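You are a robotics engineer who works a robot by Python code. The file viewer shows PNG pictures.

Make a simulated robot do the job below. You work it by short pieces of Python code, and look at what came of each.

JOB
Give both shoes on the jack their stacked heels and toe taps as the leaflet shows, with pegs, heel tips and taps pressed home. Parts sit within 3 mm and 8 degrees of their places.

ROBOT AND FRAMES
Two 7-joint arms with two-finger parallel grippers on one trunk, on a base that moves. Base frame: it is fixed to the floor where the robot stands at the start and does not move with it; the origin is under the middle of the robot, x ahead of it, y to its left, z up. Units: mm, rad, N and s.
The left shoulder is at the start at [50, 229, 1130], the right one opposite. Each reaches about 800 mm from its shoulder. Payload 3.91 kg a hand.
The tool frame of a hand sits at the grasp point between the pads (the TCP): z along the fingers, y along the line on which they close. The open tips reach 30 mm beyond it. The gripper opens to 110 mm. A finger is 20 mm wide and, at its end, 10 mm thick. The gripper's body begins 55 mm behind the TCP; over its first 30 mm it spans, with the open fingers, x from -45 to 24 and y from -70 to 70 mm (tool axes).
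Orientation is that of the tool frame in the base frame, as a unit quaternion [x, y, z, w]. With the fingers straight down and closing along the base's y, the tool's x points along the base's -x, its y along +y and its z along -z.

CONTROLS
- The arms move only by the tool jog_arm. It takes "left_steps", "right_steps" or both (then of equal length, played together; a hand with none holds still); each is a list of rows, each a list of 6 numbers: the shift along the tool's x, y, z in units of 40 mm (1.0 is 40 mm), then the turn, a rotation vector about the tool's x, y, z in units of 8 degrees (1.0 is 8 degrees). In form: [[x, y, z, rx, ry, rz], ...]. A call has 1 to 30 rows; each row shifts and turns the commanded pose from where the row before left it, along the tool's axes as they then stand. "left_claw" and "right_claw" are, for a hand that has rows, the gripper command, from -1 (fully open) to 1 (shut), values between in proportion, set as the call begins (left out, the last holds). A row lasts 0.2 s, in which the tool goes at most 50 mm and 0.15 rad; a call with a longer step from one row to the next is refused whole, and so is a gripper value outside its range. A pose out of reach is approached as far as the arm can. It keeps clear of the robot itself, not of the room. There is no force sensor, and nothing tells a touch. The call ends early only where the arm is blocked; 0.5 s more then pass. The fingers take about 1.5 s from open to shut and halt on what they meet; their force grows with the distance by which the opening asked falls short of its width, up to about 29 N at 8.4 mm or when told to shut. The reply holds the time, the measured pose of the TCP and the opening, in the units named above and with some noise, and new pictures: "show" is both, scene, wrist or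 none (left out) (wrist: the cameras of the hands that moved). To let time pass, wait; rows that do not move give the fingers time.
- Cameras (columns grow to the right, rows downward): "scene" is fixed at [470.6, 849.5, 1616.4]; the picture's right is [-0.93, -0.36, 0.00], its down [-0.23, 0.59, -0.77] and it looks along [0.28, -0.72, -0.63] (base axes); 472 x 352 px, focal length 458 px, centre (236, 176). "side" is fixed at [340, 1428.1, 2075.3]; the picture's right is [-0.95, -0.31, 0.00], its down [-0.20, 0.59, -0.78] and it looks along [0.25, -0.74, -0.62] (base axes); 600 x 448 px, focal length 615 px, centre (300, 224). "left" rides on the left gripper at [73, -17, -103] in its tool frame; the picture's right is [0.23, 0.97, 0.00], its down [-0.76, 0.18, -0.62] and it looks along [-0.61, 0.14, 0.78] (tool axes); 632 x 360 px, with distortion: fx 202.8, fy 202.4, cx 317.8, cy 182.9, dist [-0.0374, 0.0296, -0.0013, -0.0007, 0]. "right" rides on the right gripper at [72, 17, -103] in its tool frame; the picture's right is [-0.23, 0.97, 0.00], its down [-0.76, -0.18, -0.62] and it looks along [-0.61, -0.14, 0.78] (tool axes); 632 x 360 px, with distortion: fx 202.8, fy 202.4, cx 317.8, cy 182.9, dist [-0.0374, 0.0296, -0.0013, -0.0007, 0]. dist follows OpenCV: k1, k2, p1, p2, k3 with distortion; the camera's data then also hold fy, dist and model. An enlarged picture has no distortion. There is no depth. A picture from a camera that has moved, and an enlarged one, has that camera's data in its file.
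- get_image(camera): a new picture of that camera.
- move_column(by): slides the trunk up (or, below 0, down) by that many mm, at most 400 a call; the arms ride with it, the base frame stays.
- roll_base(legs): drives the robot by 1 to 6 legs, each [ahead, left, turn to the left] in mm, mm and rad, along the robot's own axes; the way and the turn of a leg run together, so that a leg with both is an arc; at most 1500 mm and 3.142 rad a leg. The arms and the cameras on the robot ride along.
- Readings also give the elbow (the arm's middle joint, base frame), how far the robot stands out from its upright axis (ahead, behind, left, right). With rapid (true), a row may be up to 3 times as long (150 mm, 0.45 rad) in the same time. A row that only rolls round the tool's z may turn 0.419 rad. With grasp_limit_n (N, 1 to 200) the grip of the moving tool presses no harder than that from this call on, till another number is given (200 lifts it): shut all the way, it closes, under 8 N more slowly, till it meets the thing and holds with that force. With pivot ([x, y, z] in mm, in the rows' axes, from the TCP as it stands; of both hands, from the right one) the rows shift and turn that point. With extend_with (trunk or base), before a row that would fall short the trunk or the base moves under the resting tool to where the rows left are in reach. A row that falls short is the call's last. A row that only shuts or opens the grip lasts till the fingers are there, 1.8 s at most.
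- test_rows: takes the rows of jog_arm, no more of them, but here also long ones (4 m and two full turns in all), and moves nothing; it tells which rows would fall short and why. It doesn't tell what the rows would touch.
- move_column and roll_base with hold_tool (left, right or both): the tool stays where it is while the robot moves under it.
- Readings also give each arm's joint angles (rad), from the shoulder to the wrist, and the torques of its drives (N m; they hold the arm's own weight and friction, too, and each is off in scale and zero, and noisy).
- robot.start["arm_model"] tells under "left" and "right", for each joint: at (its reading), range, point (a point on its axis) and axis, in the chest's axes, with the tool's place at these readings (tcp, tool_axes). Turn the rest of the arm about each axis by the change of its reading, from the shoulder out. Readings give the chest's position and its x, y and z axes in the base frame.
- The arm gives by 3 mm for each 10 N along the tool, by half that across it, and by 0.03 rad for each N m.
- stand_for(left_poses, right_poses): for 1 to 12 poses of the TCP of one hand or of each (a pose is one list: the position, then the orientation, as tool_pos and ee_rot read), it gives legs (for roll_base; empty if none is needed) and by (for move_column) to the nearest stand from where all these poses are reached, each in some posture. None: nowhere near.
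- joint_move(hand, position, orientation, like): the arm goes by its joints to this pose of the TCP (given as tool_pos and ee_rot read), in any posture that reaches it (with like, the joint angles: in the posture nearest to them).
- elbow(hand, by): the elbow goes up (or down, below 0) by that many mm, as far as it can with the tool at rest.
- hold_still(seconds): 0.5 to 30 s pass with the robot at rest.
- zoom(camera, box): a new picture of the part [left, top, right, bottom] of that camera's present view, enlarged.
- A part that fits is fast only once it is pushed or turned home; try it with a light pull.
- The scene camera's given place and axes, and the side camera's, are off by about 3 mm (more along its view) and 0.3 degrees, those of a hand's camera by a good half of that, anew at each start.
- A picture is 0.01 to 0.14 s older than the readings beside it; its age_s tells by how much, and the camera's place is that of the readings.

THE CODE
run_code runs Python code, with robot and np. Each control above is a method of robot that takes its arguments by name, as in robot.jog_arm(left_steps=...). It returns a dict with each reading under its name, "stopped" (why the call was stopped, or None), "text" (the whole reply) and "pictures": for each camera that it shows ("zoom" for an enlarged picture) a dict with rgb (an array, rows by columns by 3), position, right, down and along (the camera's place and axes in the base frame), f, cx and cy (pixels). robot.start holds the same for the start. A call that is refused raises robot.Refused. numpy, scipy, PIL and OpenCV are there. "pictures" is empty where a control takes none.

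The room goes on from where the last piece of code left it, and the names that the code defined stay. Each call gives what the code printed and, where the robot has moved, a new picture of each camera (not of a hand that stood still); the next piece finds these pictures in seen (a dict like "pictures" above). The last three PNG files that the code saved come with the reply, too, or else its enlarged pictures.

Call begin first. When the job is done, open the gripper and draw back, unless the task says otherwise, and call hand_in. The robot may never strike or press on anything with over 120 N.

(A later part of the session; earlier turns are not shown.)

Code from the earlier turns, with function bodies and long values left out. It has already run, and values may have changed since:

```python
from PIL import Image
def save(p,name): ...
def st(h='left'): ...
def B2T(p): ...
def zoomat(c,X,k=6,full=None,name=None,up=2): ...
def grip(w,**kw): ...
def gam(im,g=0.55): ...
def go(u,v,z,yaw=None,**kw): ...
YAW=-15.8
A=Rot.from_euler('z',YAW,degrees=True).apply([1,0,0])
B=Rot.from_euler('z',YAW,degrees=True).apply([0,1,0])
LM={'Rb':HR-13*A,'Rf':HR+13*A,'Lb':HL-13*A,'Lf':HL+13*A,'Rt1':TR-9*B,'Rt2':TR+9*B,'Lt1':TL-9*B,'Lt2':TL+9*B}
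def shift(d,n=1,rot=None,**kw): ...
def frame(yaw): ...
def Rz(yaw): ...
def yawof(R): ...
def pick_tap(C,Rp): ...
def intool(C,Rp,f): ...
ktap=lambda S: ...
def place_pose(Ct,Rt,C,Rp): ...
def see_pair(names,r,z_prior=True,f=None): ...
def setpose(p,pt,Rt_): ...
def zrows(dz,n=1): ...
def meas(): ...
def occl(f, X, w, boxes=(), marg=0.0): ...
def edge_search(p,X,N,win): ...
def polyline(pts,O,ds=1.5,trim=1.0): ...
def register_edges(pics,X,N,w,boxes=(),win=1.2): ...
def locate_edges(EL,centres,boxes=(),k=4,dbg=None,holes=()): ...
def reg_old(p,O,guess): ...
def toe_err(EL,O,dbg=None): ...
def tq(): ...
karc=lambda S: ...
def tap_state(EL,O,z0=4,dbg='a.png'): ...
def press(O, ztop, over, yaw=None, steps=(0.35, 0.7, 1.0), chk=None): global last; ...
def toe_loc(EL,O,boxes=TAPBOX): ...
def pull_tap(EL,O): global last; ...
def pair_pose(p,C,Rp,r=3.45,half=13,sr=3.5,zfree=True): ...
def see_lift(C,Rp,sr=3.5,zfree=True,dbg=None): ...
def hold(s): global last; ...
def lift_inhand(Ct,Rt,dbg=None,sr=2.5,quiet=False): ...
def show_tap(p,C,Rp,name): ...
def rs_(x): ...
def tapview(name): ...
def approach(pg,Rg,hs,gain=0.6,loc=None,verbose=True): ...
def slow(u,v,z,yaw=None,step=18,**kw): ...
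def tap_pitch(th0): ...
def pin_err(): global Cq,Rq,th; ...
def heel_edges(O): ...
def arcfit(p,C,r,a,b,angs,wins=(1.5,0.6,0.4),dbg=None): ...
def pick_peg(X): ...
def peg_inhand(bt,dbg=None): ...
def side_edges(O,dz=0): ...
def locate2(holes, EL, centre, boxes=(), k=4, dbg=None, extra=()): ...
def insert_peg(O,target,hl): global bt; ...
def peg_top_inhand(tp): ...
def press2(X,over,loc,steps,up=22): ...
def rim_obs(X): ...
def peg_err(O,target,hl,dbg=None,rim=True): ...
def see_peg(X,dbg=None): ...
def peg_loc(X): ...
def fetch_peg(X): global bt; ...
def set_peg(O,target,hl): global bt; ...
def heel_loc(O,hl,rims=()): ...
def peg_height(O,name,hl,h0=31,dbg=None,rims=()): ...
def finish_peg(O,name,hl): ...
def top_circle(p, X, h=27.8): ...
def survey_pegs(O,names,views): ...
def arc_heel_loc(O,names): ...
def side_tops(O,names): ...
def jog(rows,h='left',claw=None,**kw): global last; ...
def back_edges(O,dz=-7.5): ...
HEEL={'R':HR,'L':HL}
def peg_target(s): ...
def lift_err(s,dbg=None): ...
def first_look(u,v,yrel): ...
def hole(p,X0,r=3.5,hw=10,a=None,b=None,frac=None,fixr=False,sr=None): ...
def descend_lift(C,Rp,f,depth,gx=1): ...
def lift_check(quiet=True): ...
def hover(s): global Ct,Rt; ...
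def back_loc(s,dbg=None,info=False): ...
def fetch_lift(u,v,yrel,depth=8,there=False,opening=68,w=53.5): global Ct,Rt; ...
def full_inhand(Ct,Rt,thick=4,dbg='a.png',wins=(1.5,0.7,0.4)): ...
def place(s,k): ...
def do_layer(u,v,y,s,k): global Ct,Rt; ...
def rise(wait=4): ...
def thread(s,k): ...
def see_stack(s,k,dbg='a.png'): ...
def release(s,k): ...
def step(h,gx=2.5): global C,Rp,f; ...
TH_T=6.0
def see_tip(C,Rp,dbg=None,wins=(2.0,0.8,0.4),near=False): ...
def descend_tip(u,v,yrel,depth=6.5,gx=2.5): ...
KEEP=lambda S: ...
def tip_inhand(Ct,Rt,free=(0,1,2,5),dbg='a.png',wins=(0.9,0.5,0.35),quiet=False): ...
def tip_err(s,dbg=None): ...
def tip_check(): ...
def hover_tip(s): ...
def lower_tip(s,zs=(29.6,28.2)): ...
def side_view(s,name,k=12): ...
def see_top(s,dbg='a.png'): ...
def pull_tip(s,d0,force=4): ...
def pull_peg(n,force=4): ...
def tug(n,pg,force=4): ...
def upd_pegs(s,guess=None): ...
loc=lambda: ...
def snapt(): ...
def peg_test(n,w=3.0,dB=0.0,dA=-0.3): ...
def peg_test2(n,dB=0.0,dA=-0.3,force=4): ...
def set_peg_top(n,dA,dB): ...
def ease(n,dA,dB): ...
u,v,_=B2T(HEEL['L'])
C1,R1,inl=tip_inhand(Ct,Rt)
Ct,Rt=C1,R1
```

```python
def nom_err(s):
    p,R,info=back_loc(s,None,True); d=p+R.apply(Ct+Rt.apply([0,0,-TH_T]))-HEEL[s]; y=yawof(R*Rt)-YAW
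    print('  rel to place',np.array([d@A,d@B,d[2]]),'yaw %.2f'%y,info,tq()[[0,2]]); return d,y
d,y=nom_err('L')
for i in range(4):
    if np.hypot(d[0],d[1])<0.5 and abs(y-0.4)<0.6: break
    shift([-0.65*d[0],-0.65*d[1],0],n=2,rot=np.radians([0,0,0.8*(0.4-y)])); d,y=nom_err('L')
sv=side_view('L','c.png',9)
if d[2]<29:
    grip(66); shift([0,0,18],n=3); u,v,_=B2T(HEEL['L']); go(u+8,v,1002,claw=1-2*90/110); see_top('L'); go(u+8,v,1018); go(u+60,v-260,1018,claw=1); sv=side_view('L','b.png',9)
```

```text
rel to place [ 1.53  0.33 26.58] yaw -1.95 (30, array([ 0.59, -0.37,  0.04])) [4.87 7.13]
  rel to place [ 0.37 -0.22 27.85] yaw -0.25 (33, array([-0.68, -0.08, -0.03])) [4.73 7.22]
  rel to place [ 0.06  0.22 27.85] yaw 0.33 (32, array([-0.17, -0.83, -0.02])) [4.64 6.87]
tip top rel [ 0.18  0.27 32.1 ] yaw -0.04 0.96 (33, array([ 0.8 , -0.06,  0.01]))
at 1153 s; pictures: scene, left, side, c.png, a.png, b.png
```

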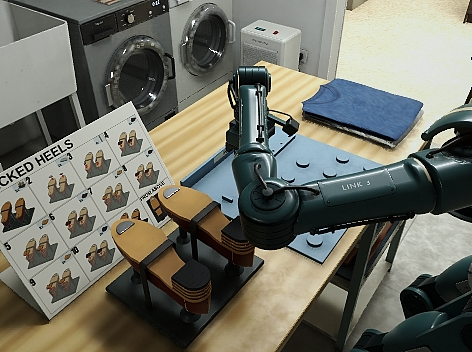

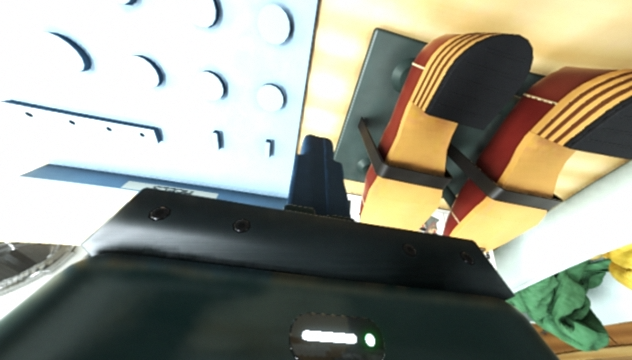

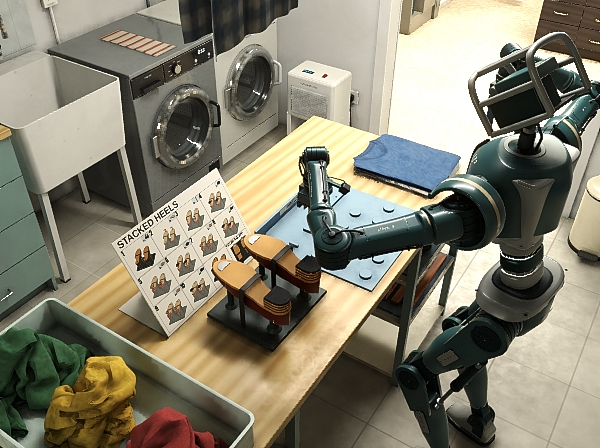

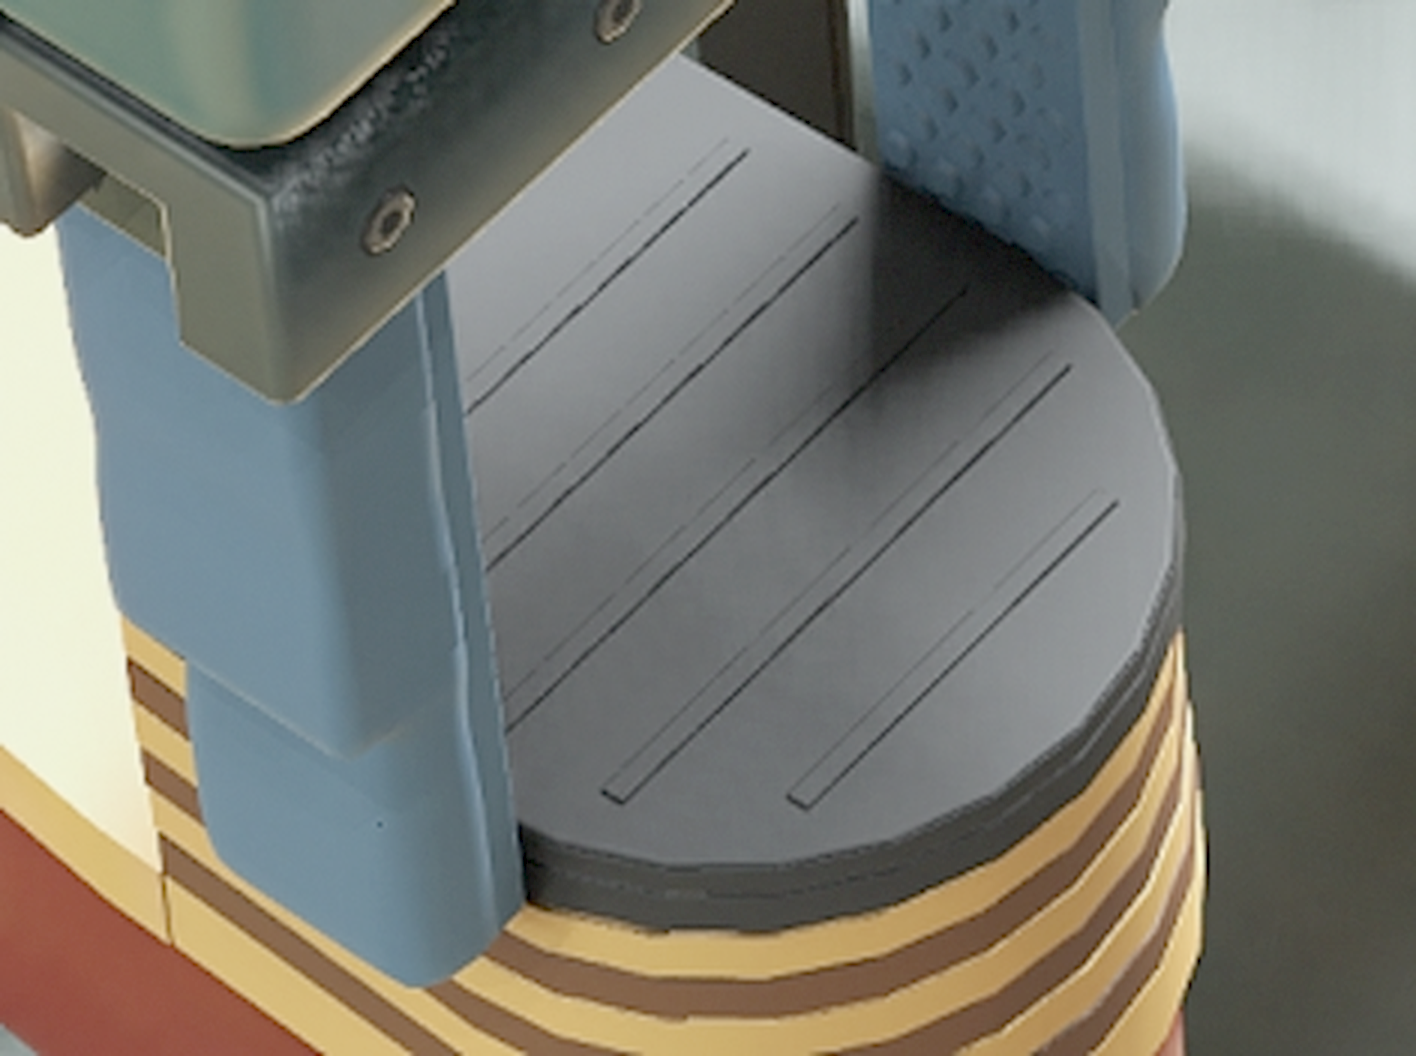

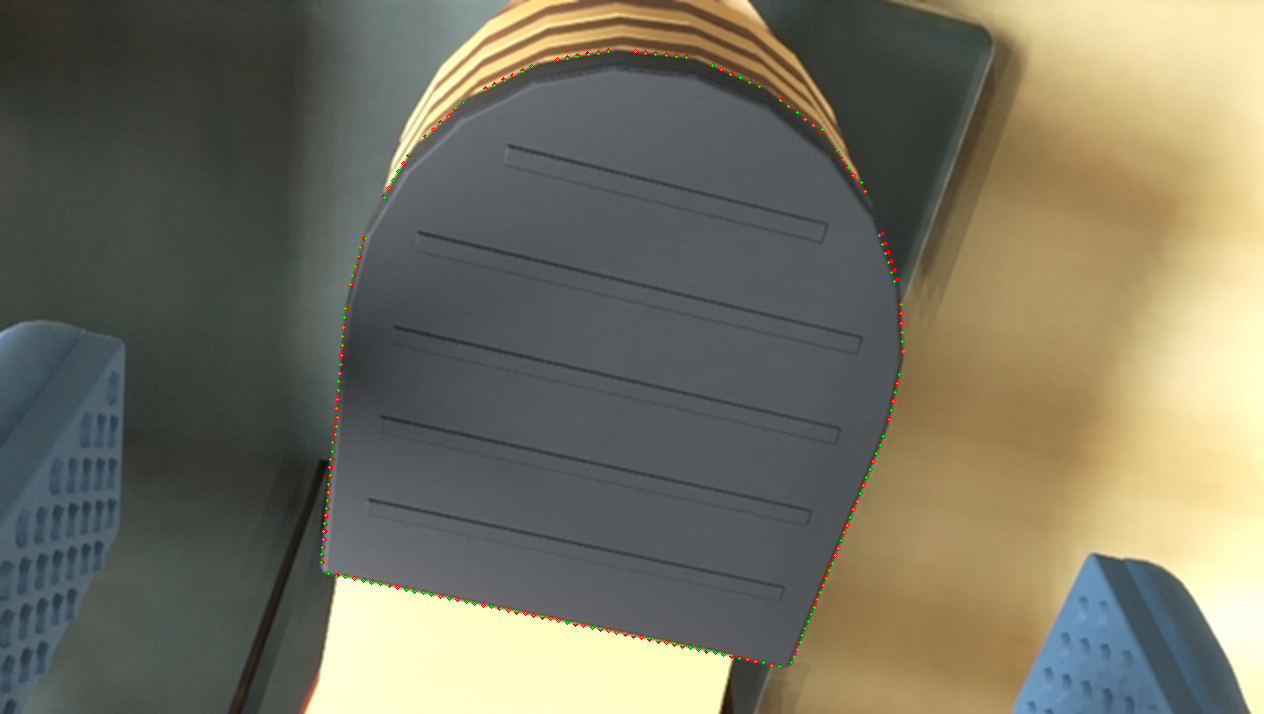

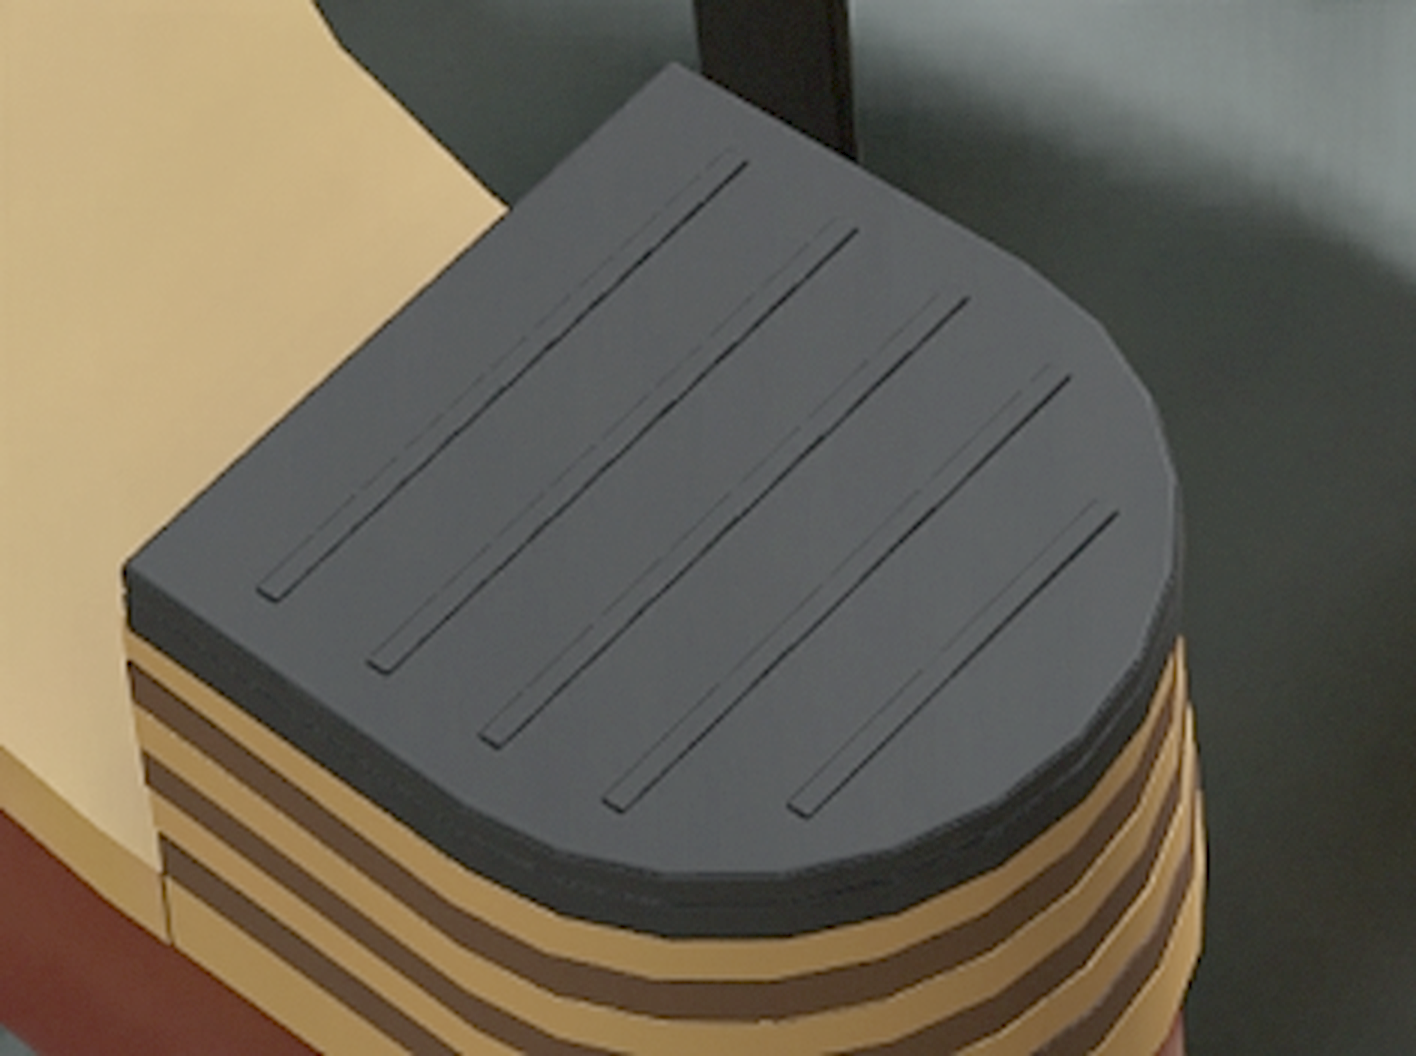

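```python
M=HEEL['L'].copy(); u,v,_=B2T(M); go(u,v,1018,claw=1); go(u,v,995)
zf=press2(M+[0,0,33.4],18,lambda:back_loc('L'),[2,6,10,14,18]); print(zf-HEEL['L'][2])
go(u+8,v,1002,claw=1-2*72/110); hold(0.8); dL=see_top('L'); sv=side_view('L','b.png',9)
```

```text
start [-0.65  0.11  3.29]
cmd -2.0 tip rel [-0.36 -0.04  0.58] dq [-2.79 -2.08 -1.96] w 0.2
cmd -6.0 tip rel [-0.36 -0.05  0.52] dq [-4.43 -1.73 -4.08] w 0.2
cmd -10.0 tip rel [-0.37 -0.04  0.53] dq [-6.43 -3.58 -6.21] w 0.2
cmd -14.0 tip rel [-0.56 -0.06  0.56] dq [-8.23 -4.5  -8.15] w 0.2
cmd -18.0 tip rel [-0.59 -0.08  0.5 ] dq [ -9.85  -5.67 -10.03] w 0.2
held at z 954.75
33.90277123876399
tip top rel [ 0.42  0.05 33.06] yaw 0.06 0.97 (33, array([-0.3 , -0.58, -0.  ]))
at 1165 s; pictures: scene, left, side, a.png, b.png
```

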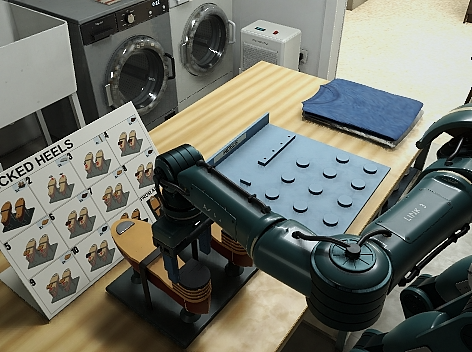

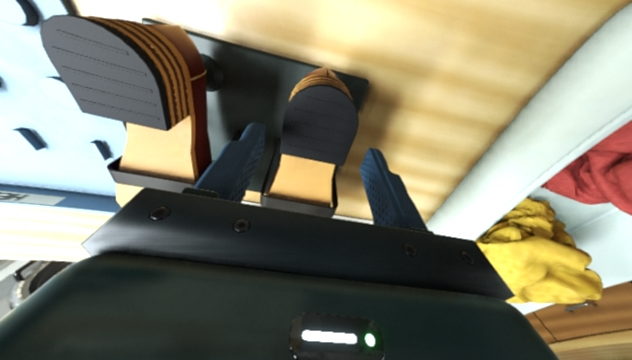

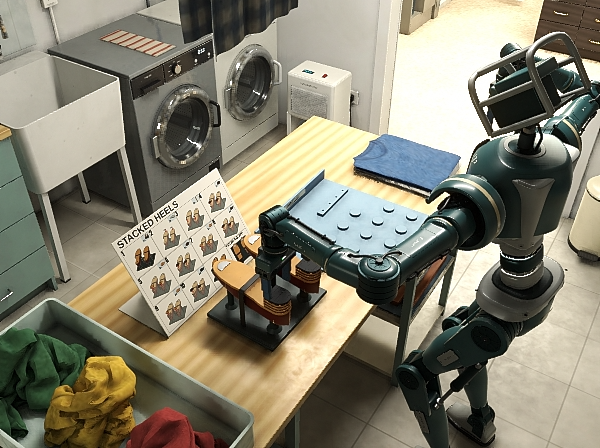

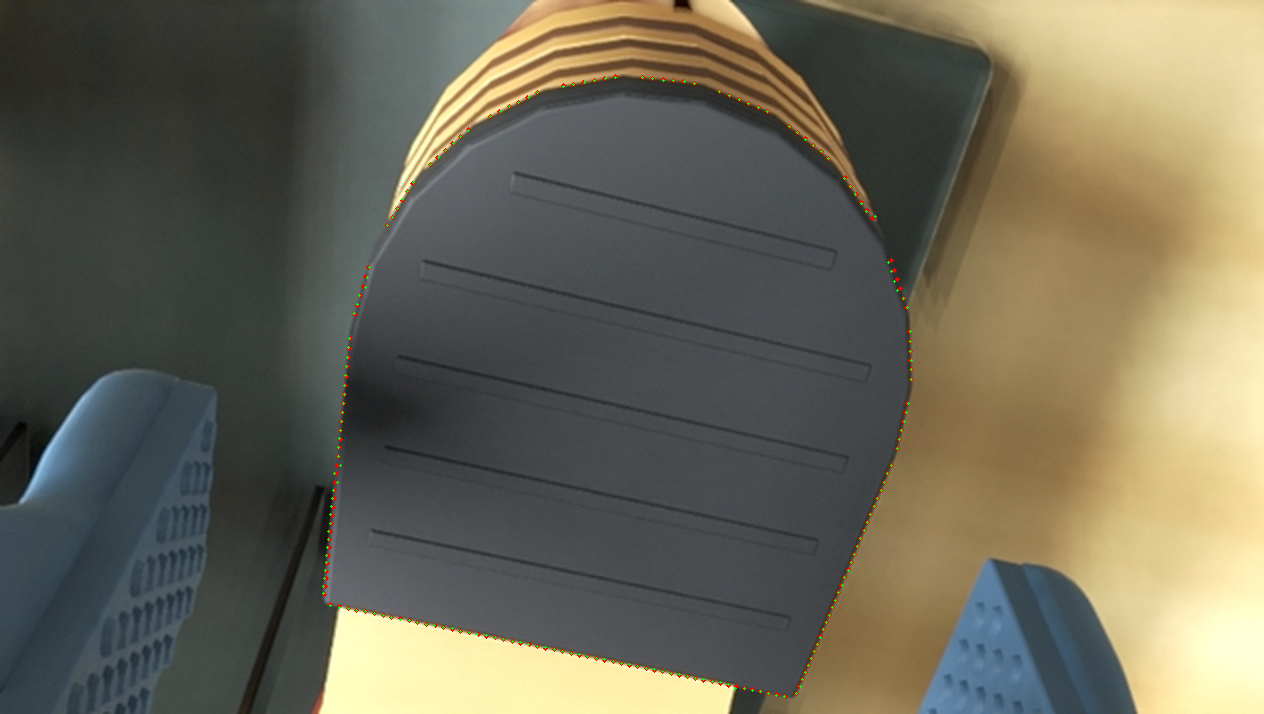

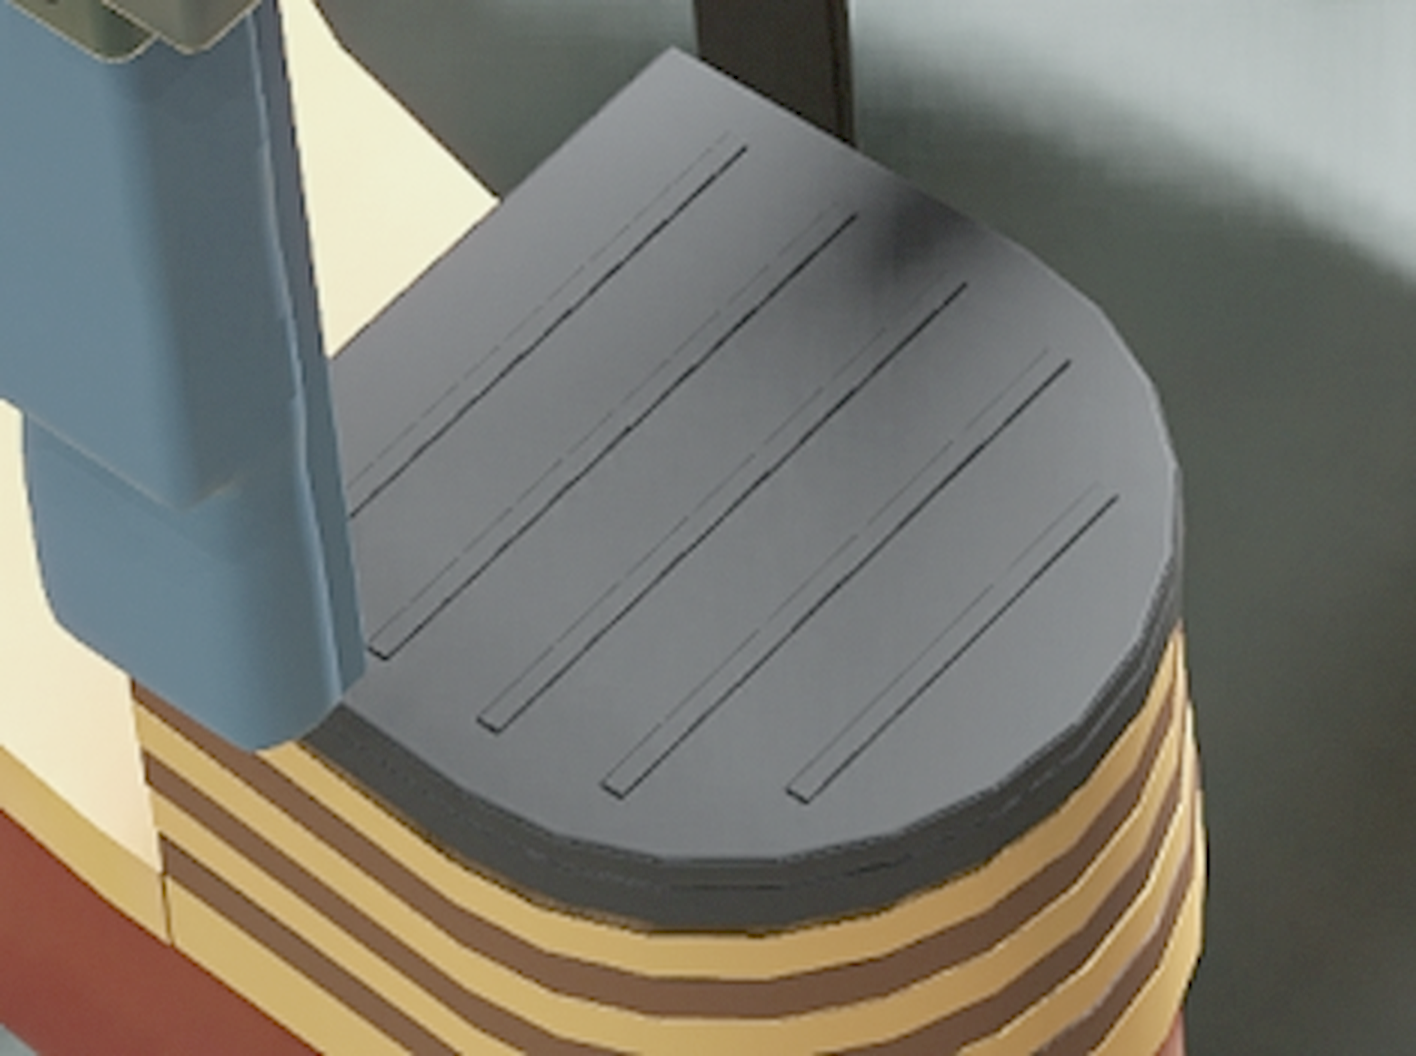

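```python
def peg_target(s): return HEEL[s].copy(),Rz(YAW)
pg,Rg=pull_tip('L',0.2*A,force=3)
```

```text
h 10 [ 0.2  -0.21  9.21] [4.63 7.01]
h 4 [ 0.51 -0.1   4.33] [4.89 7.14]
h 0 [-0.68  0.8  -0.27] [4.67 7.14]
w 57.9
tool up [-0.53 -0.05 -0.21] w 57.9 [0.34 0.33]
tool up [-0.43  0.04 -0.23] w 58.2 [0.62 0.65]
tool up [-0.46  0.05  1.3 ] w 57.9 [1.17 1.08]
at 1171 s; pictures: scene, left, side, b.png, c.png
```

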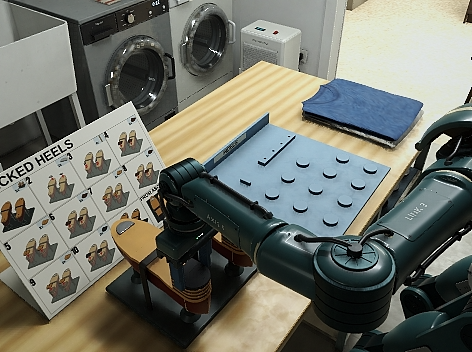

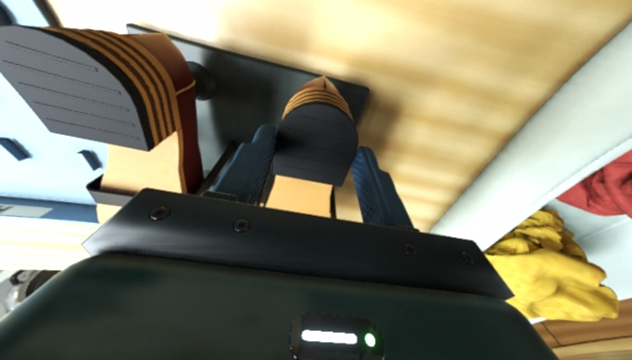

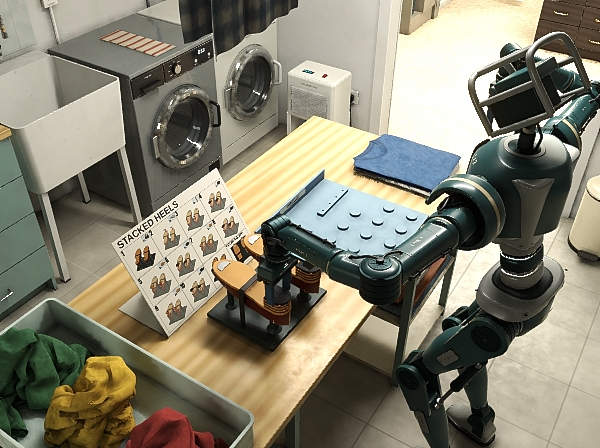

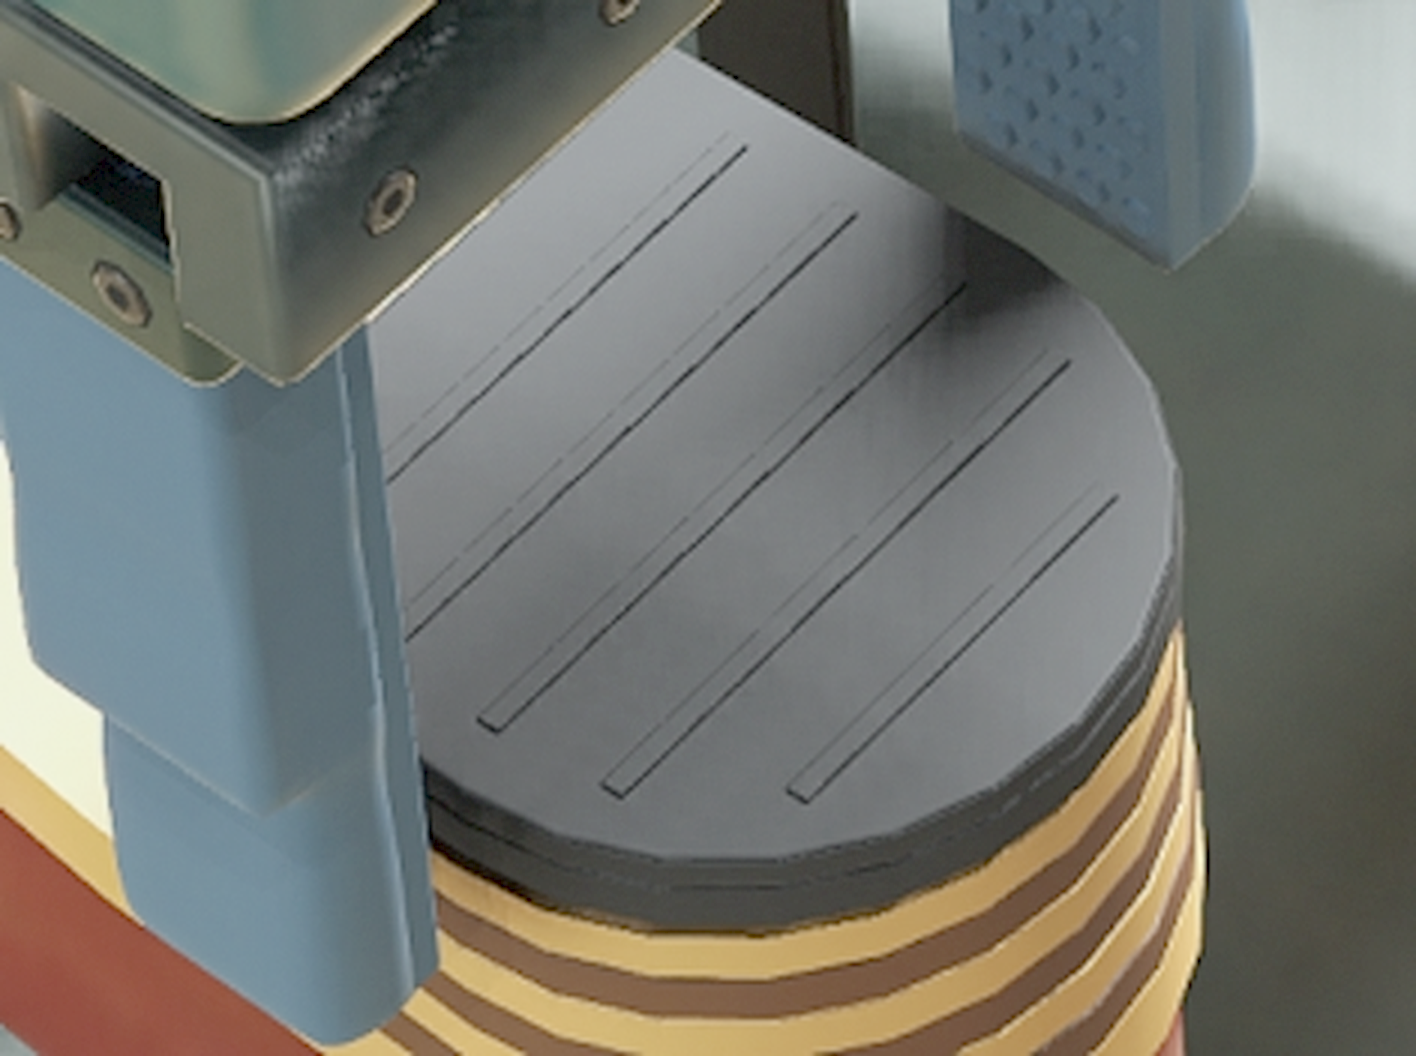

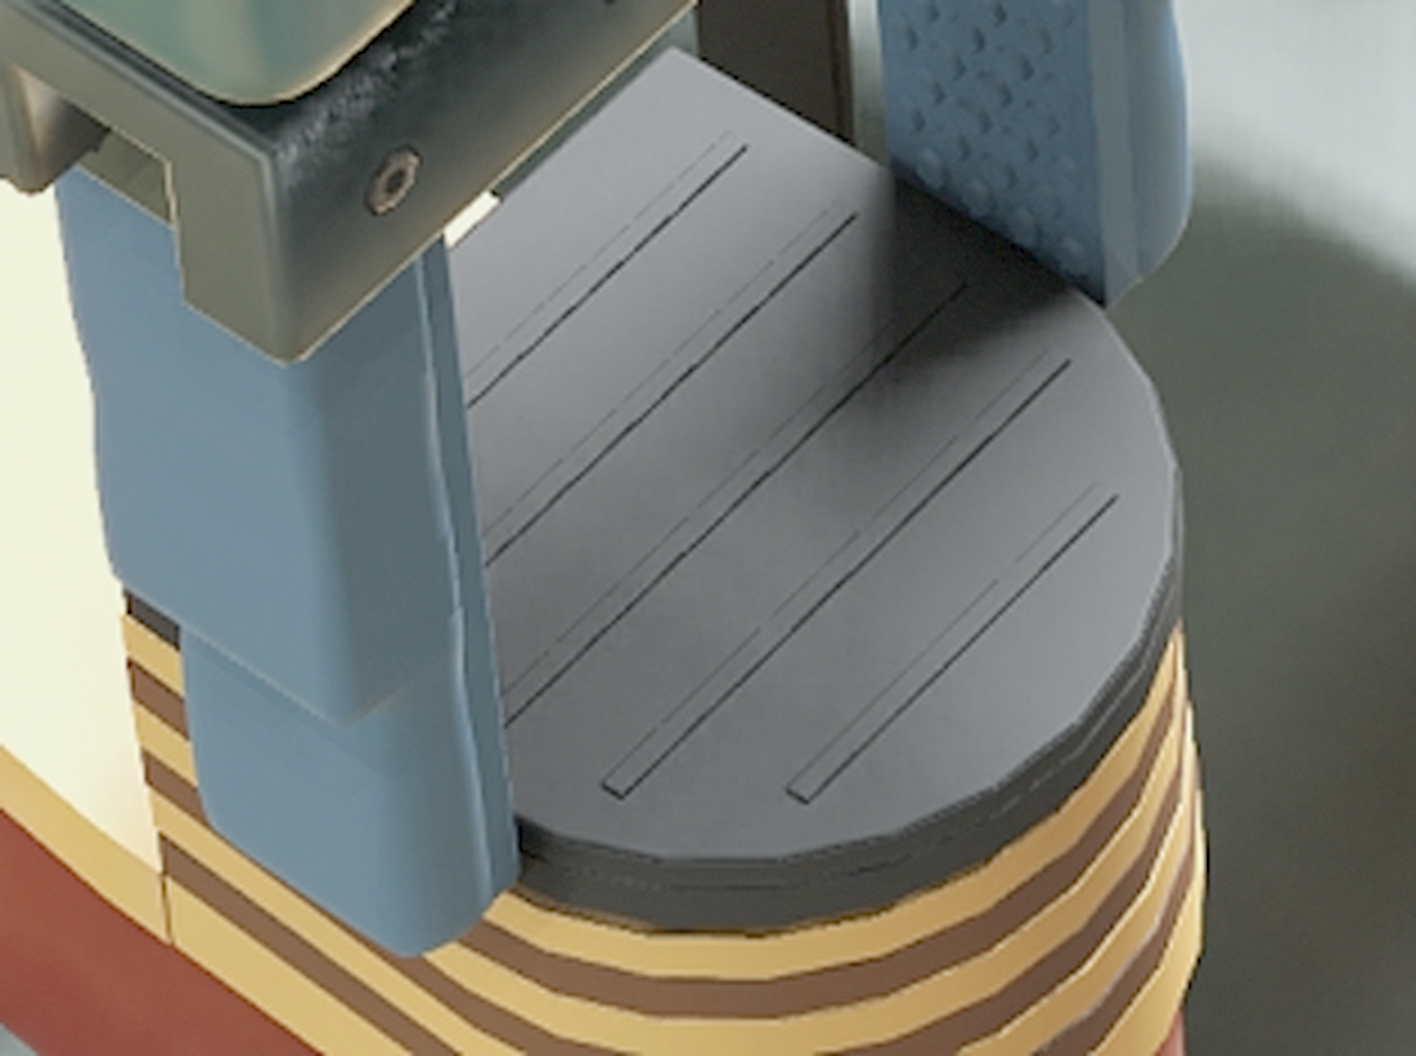

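```python
grip(80,grasp_limit_n=200); shift([0,0,20],n=3); u,v,_=B2T(HEEL['L']); go(u+8,v,1004); see_top('L',None); go(u+8,v,1060,claw=-1); go(600,20,1080); hold(2.0); st()
def zimg(c,X,k): 
    p=zoomat(c,X,k,None); return gam(np.array(Image.fromarray(p['rgb']).resize((708,528),Image.LANCZOS)),0.65)
tapR=(LM['Rt1']+LM['Rt2'])/2; tapL=(LM['Lt1']+LM['Lt2'])/2
save(np.vstack([np.hstack([zimg('scene',HEEL['L']+[0,0,10],7),zimg('scene',HEEL['R']+[0,0,10],7)]),np.hstack([zimg('scene',tapL,7),zimg('scene',tapR,7)])]),'a.png')
s0=robot.start['pictures']['scene']['rgb']; s1=robot.get_image(camera='scene')['pictures']['scene']['rgb']
save(np.array(Image.fromarray(np.hstack([s0,s1])).resize((1888,704),Image.LANCZOS)),'b.png')
s0=robot.start['pictures']['side']['rgb']; s1=robot.get_image(camera='side')['pictures']['side']['rgb']
save(np.array(Image.fromarray(np.hstack([s0,s1])).resize((1800,672),Image.LANCZOS)),'c.png')
```

```text
tip top rel [ 0.44  0.01 33.17] yaw 0.02 0.97 (31, array([-0.27, -0.46, -0.01]))
left [ 584.3 -133.6 1083. ] [0.139, 0.99, -0.002, 0.0] w 110.0 q [1.642, 0.288, -1.398, 1.681, 1.663, -1.749, 1.566] elb [642.5, 156.7, 1218.7] chest [199.6, 34.0, 1190.4]
at 1181 s; pictures: scene, left, side, a.png, b.png, c.png
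```

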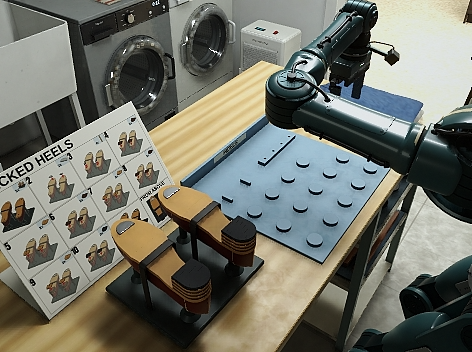

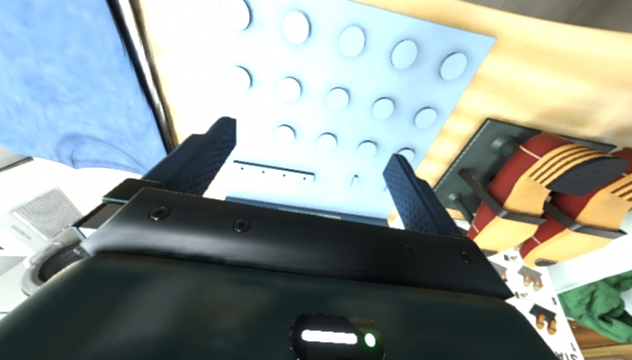

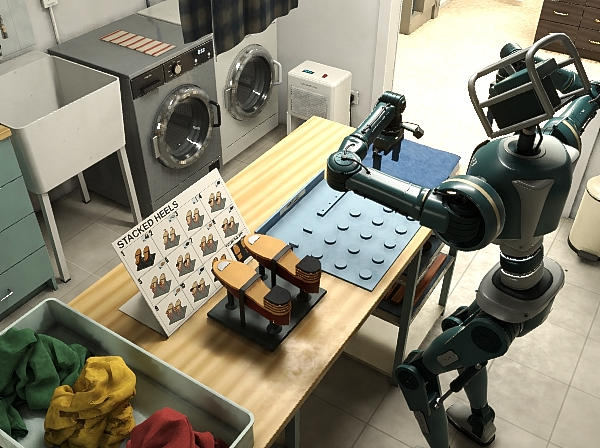

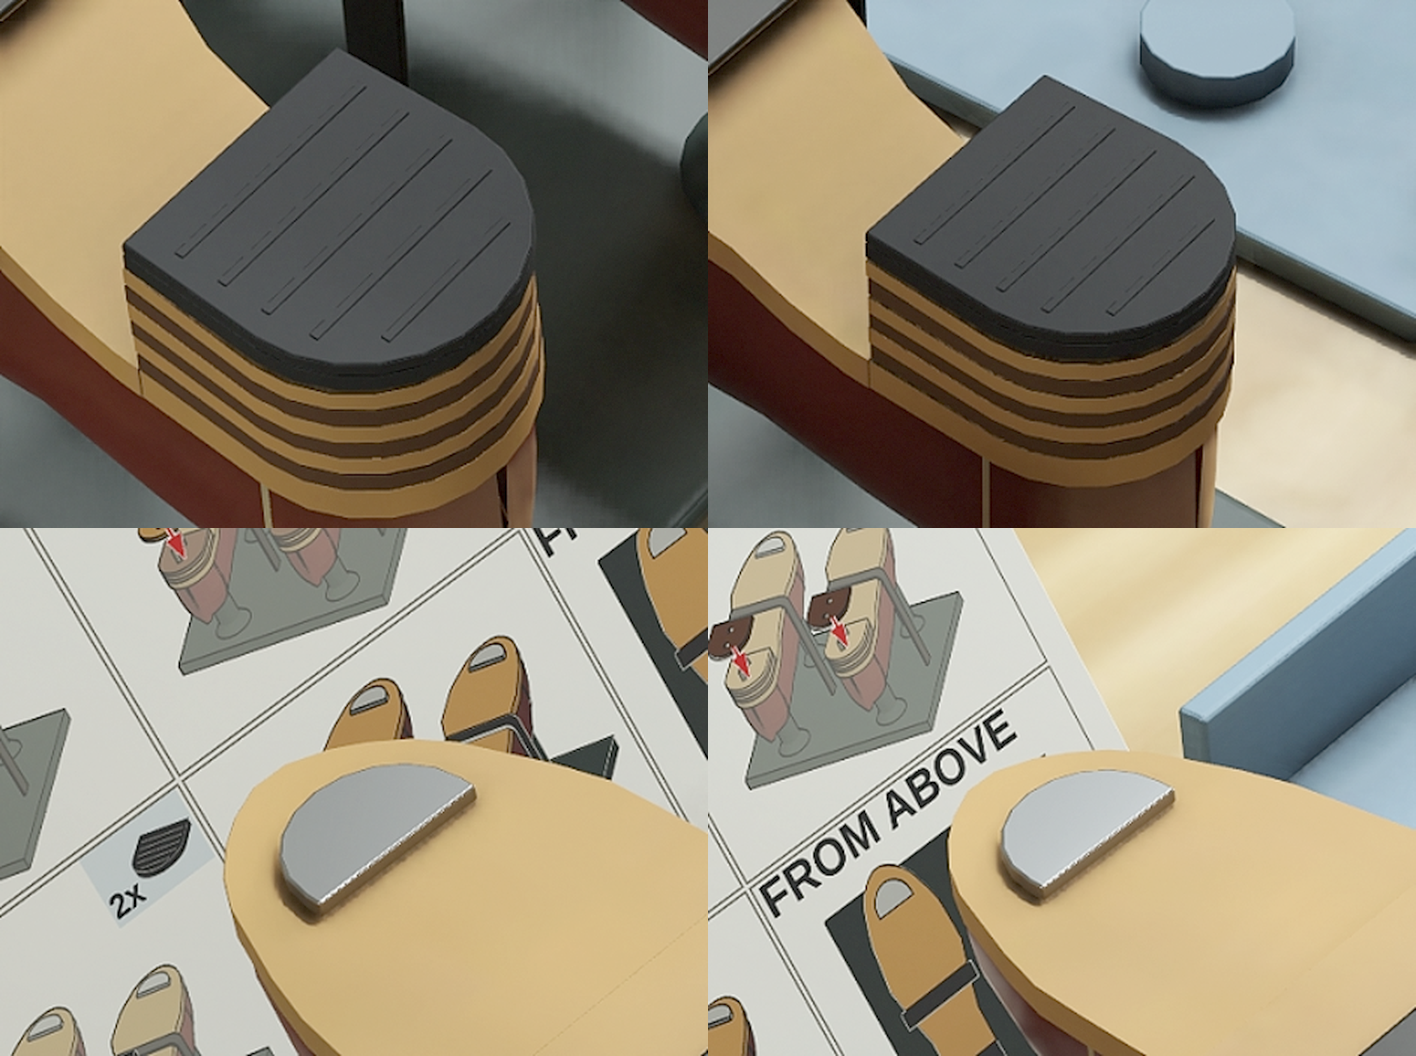

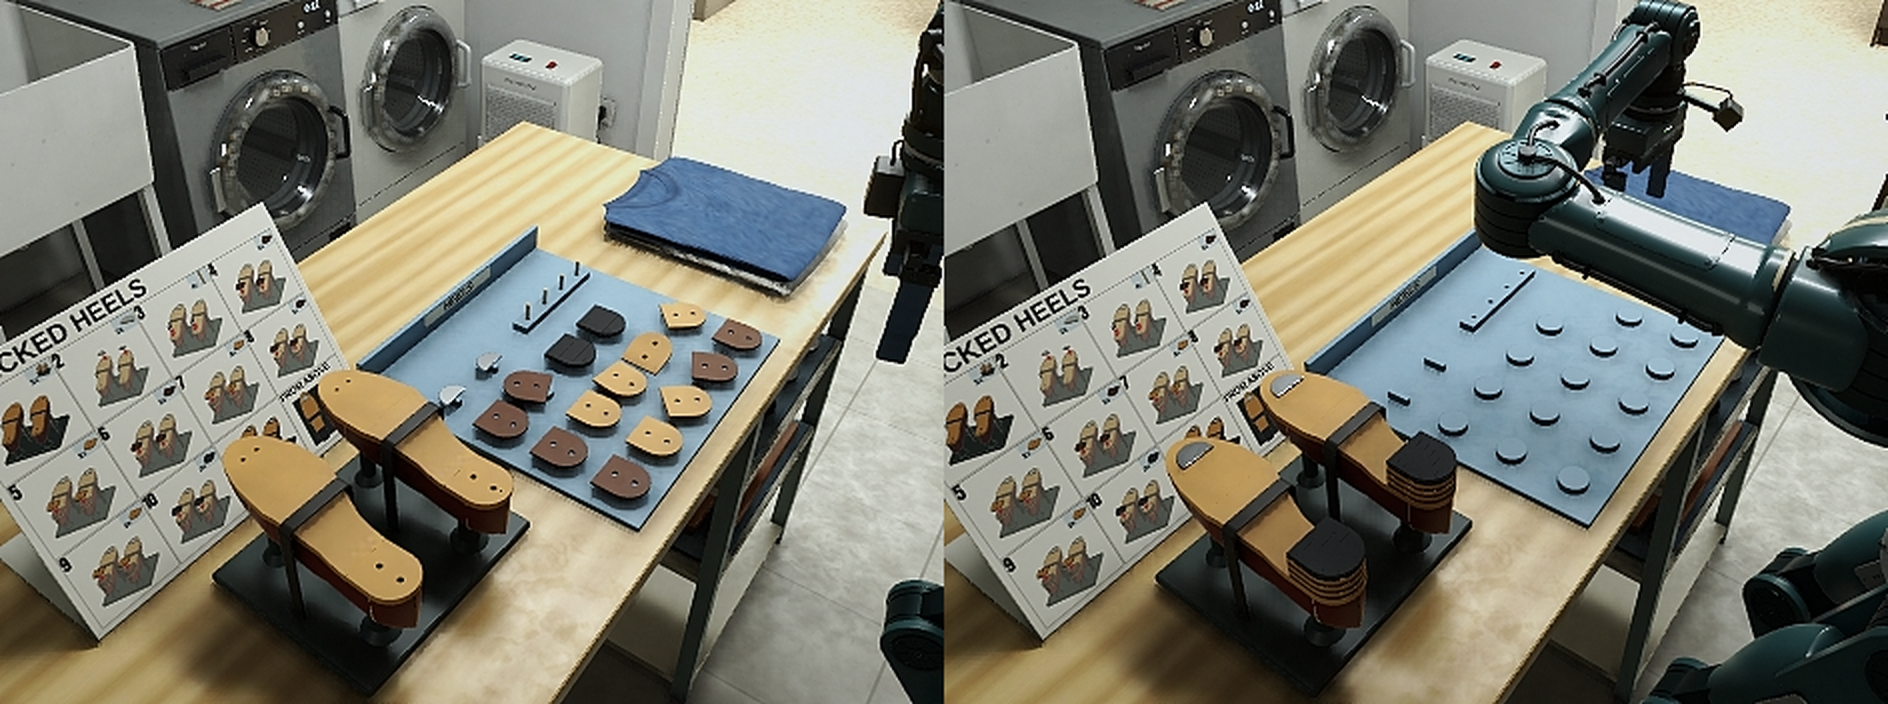

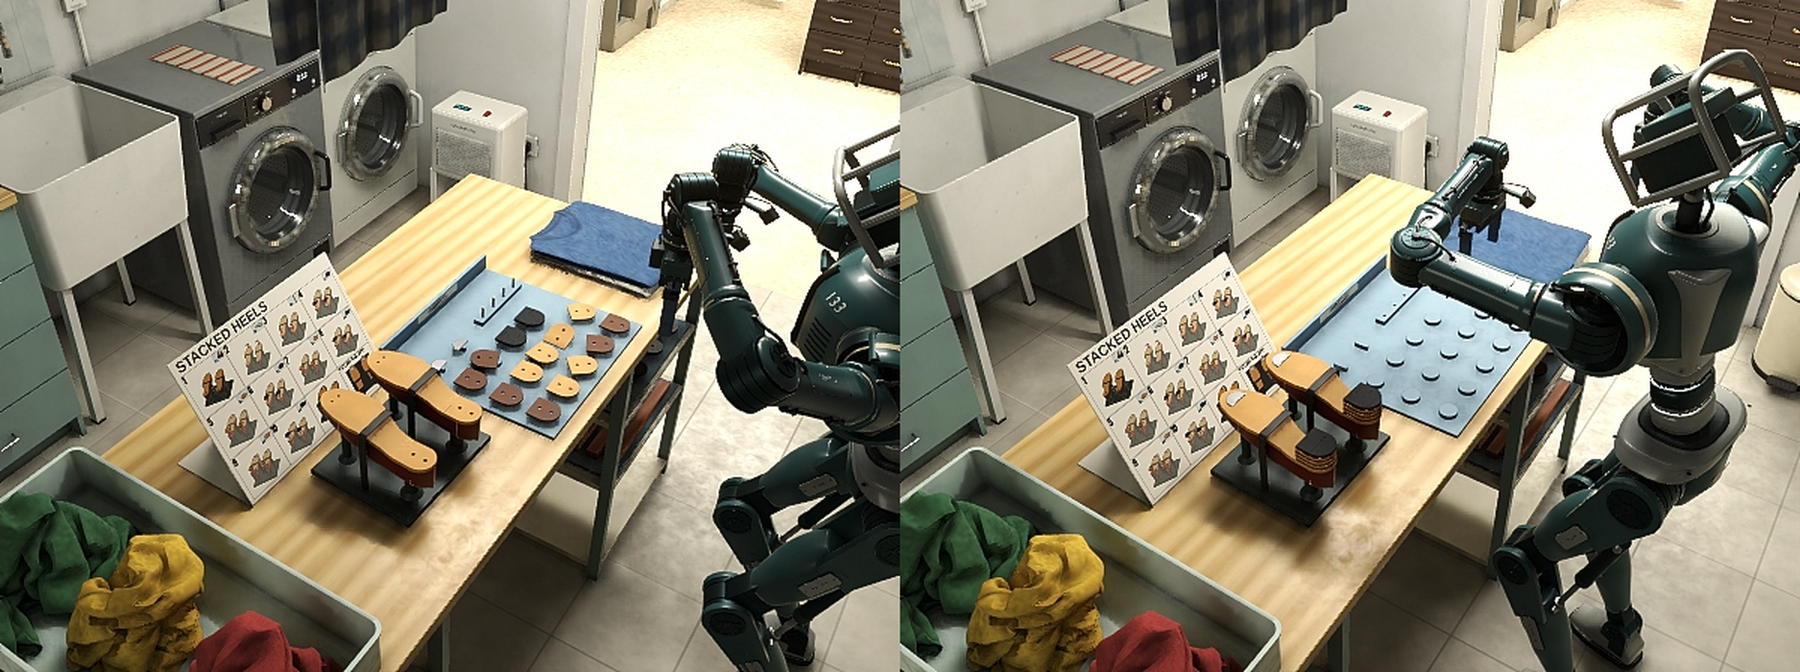

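Request:
hand_in()

```text
Handed in.
```

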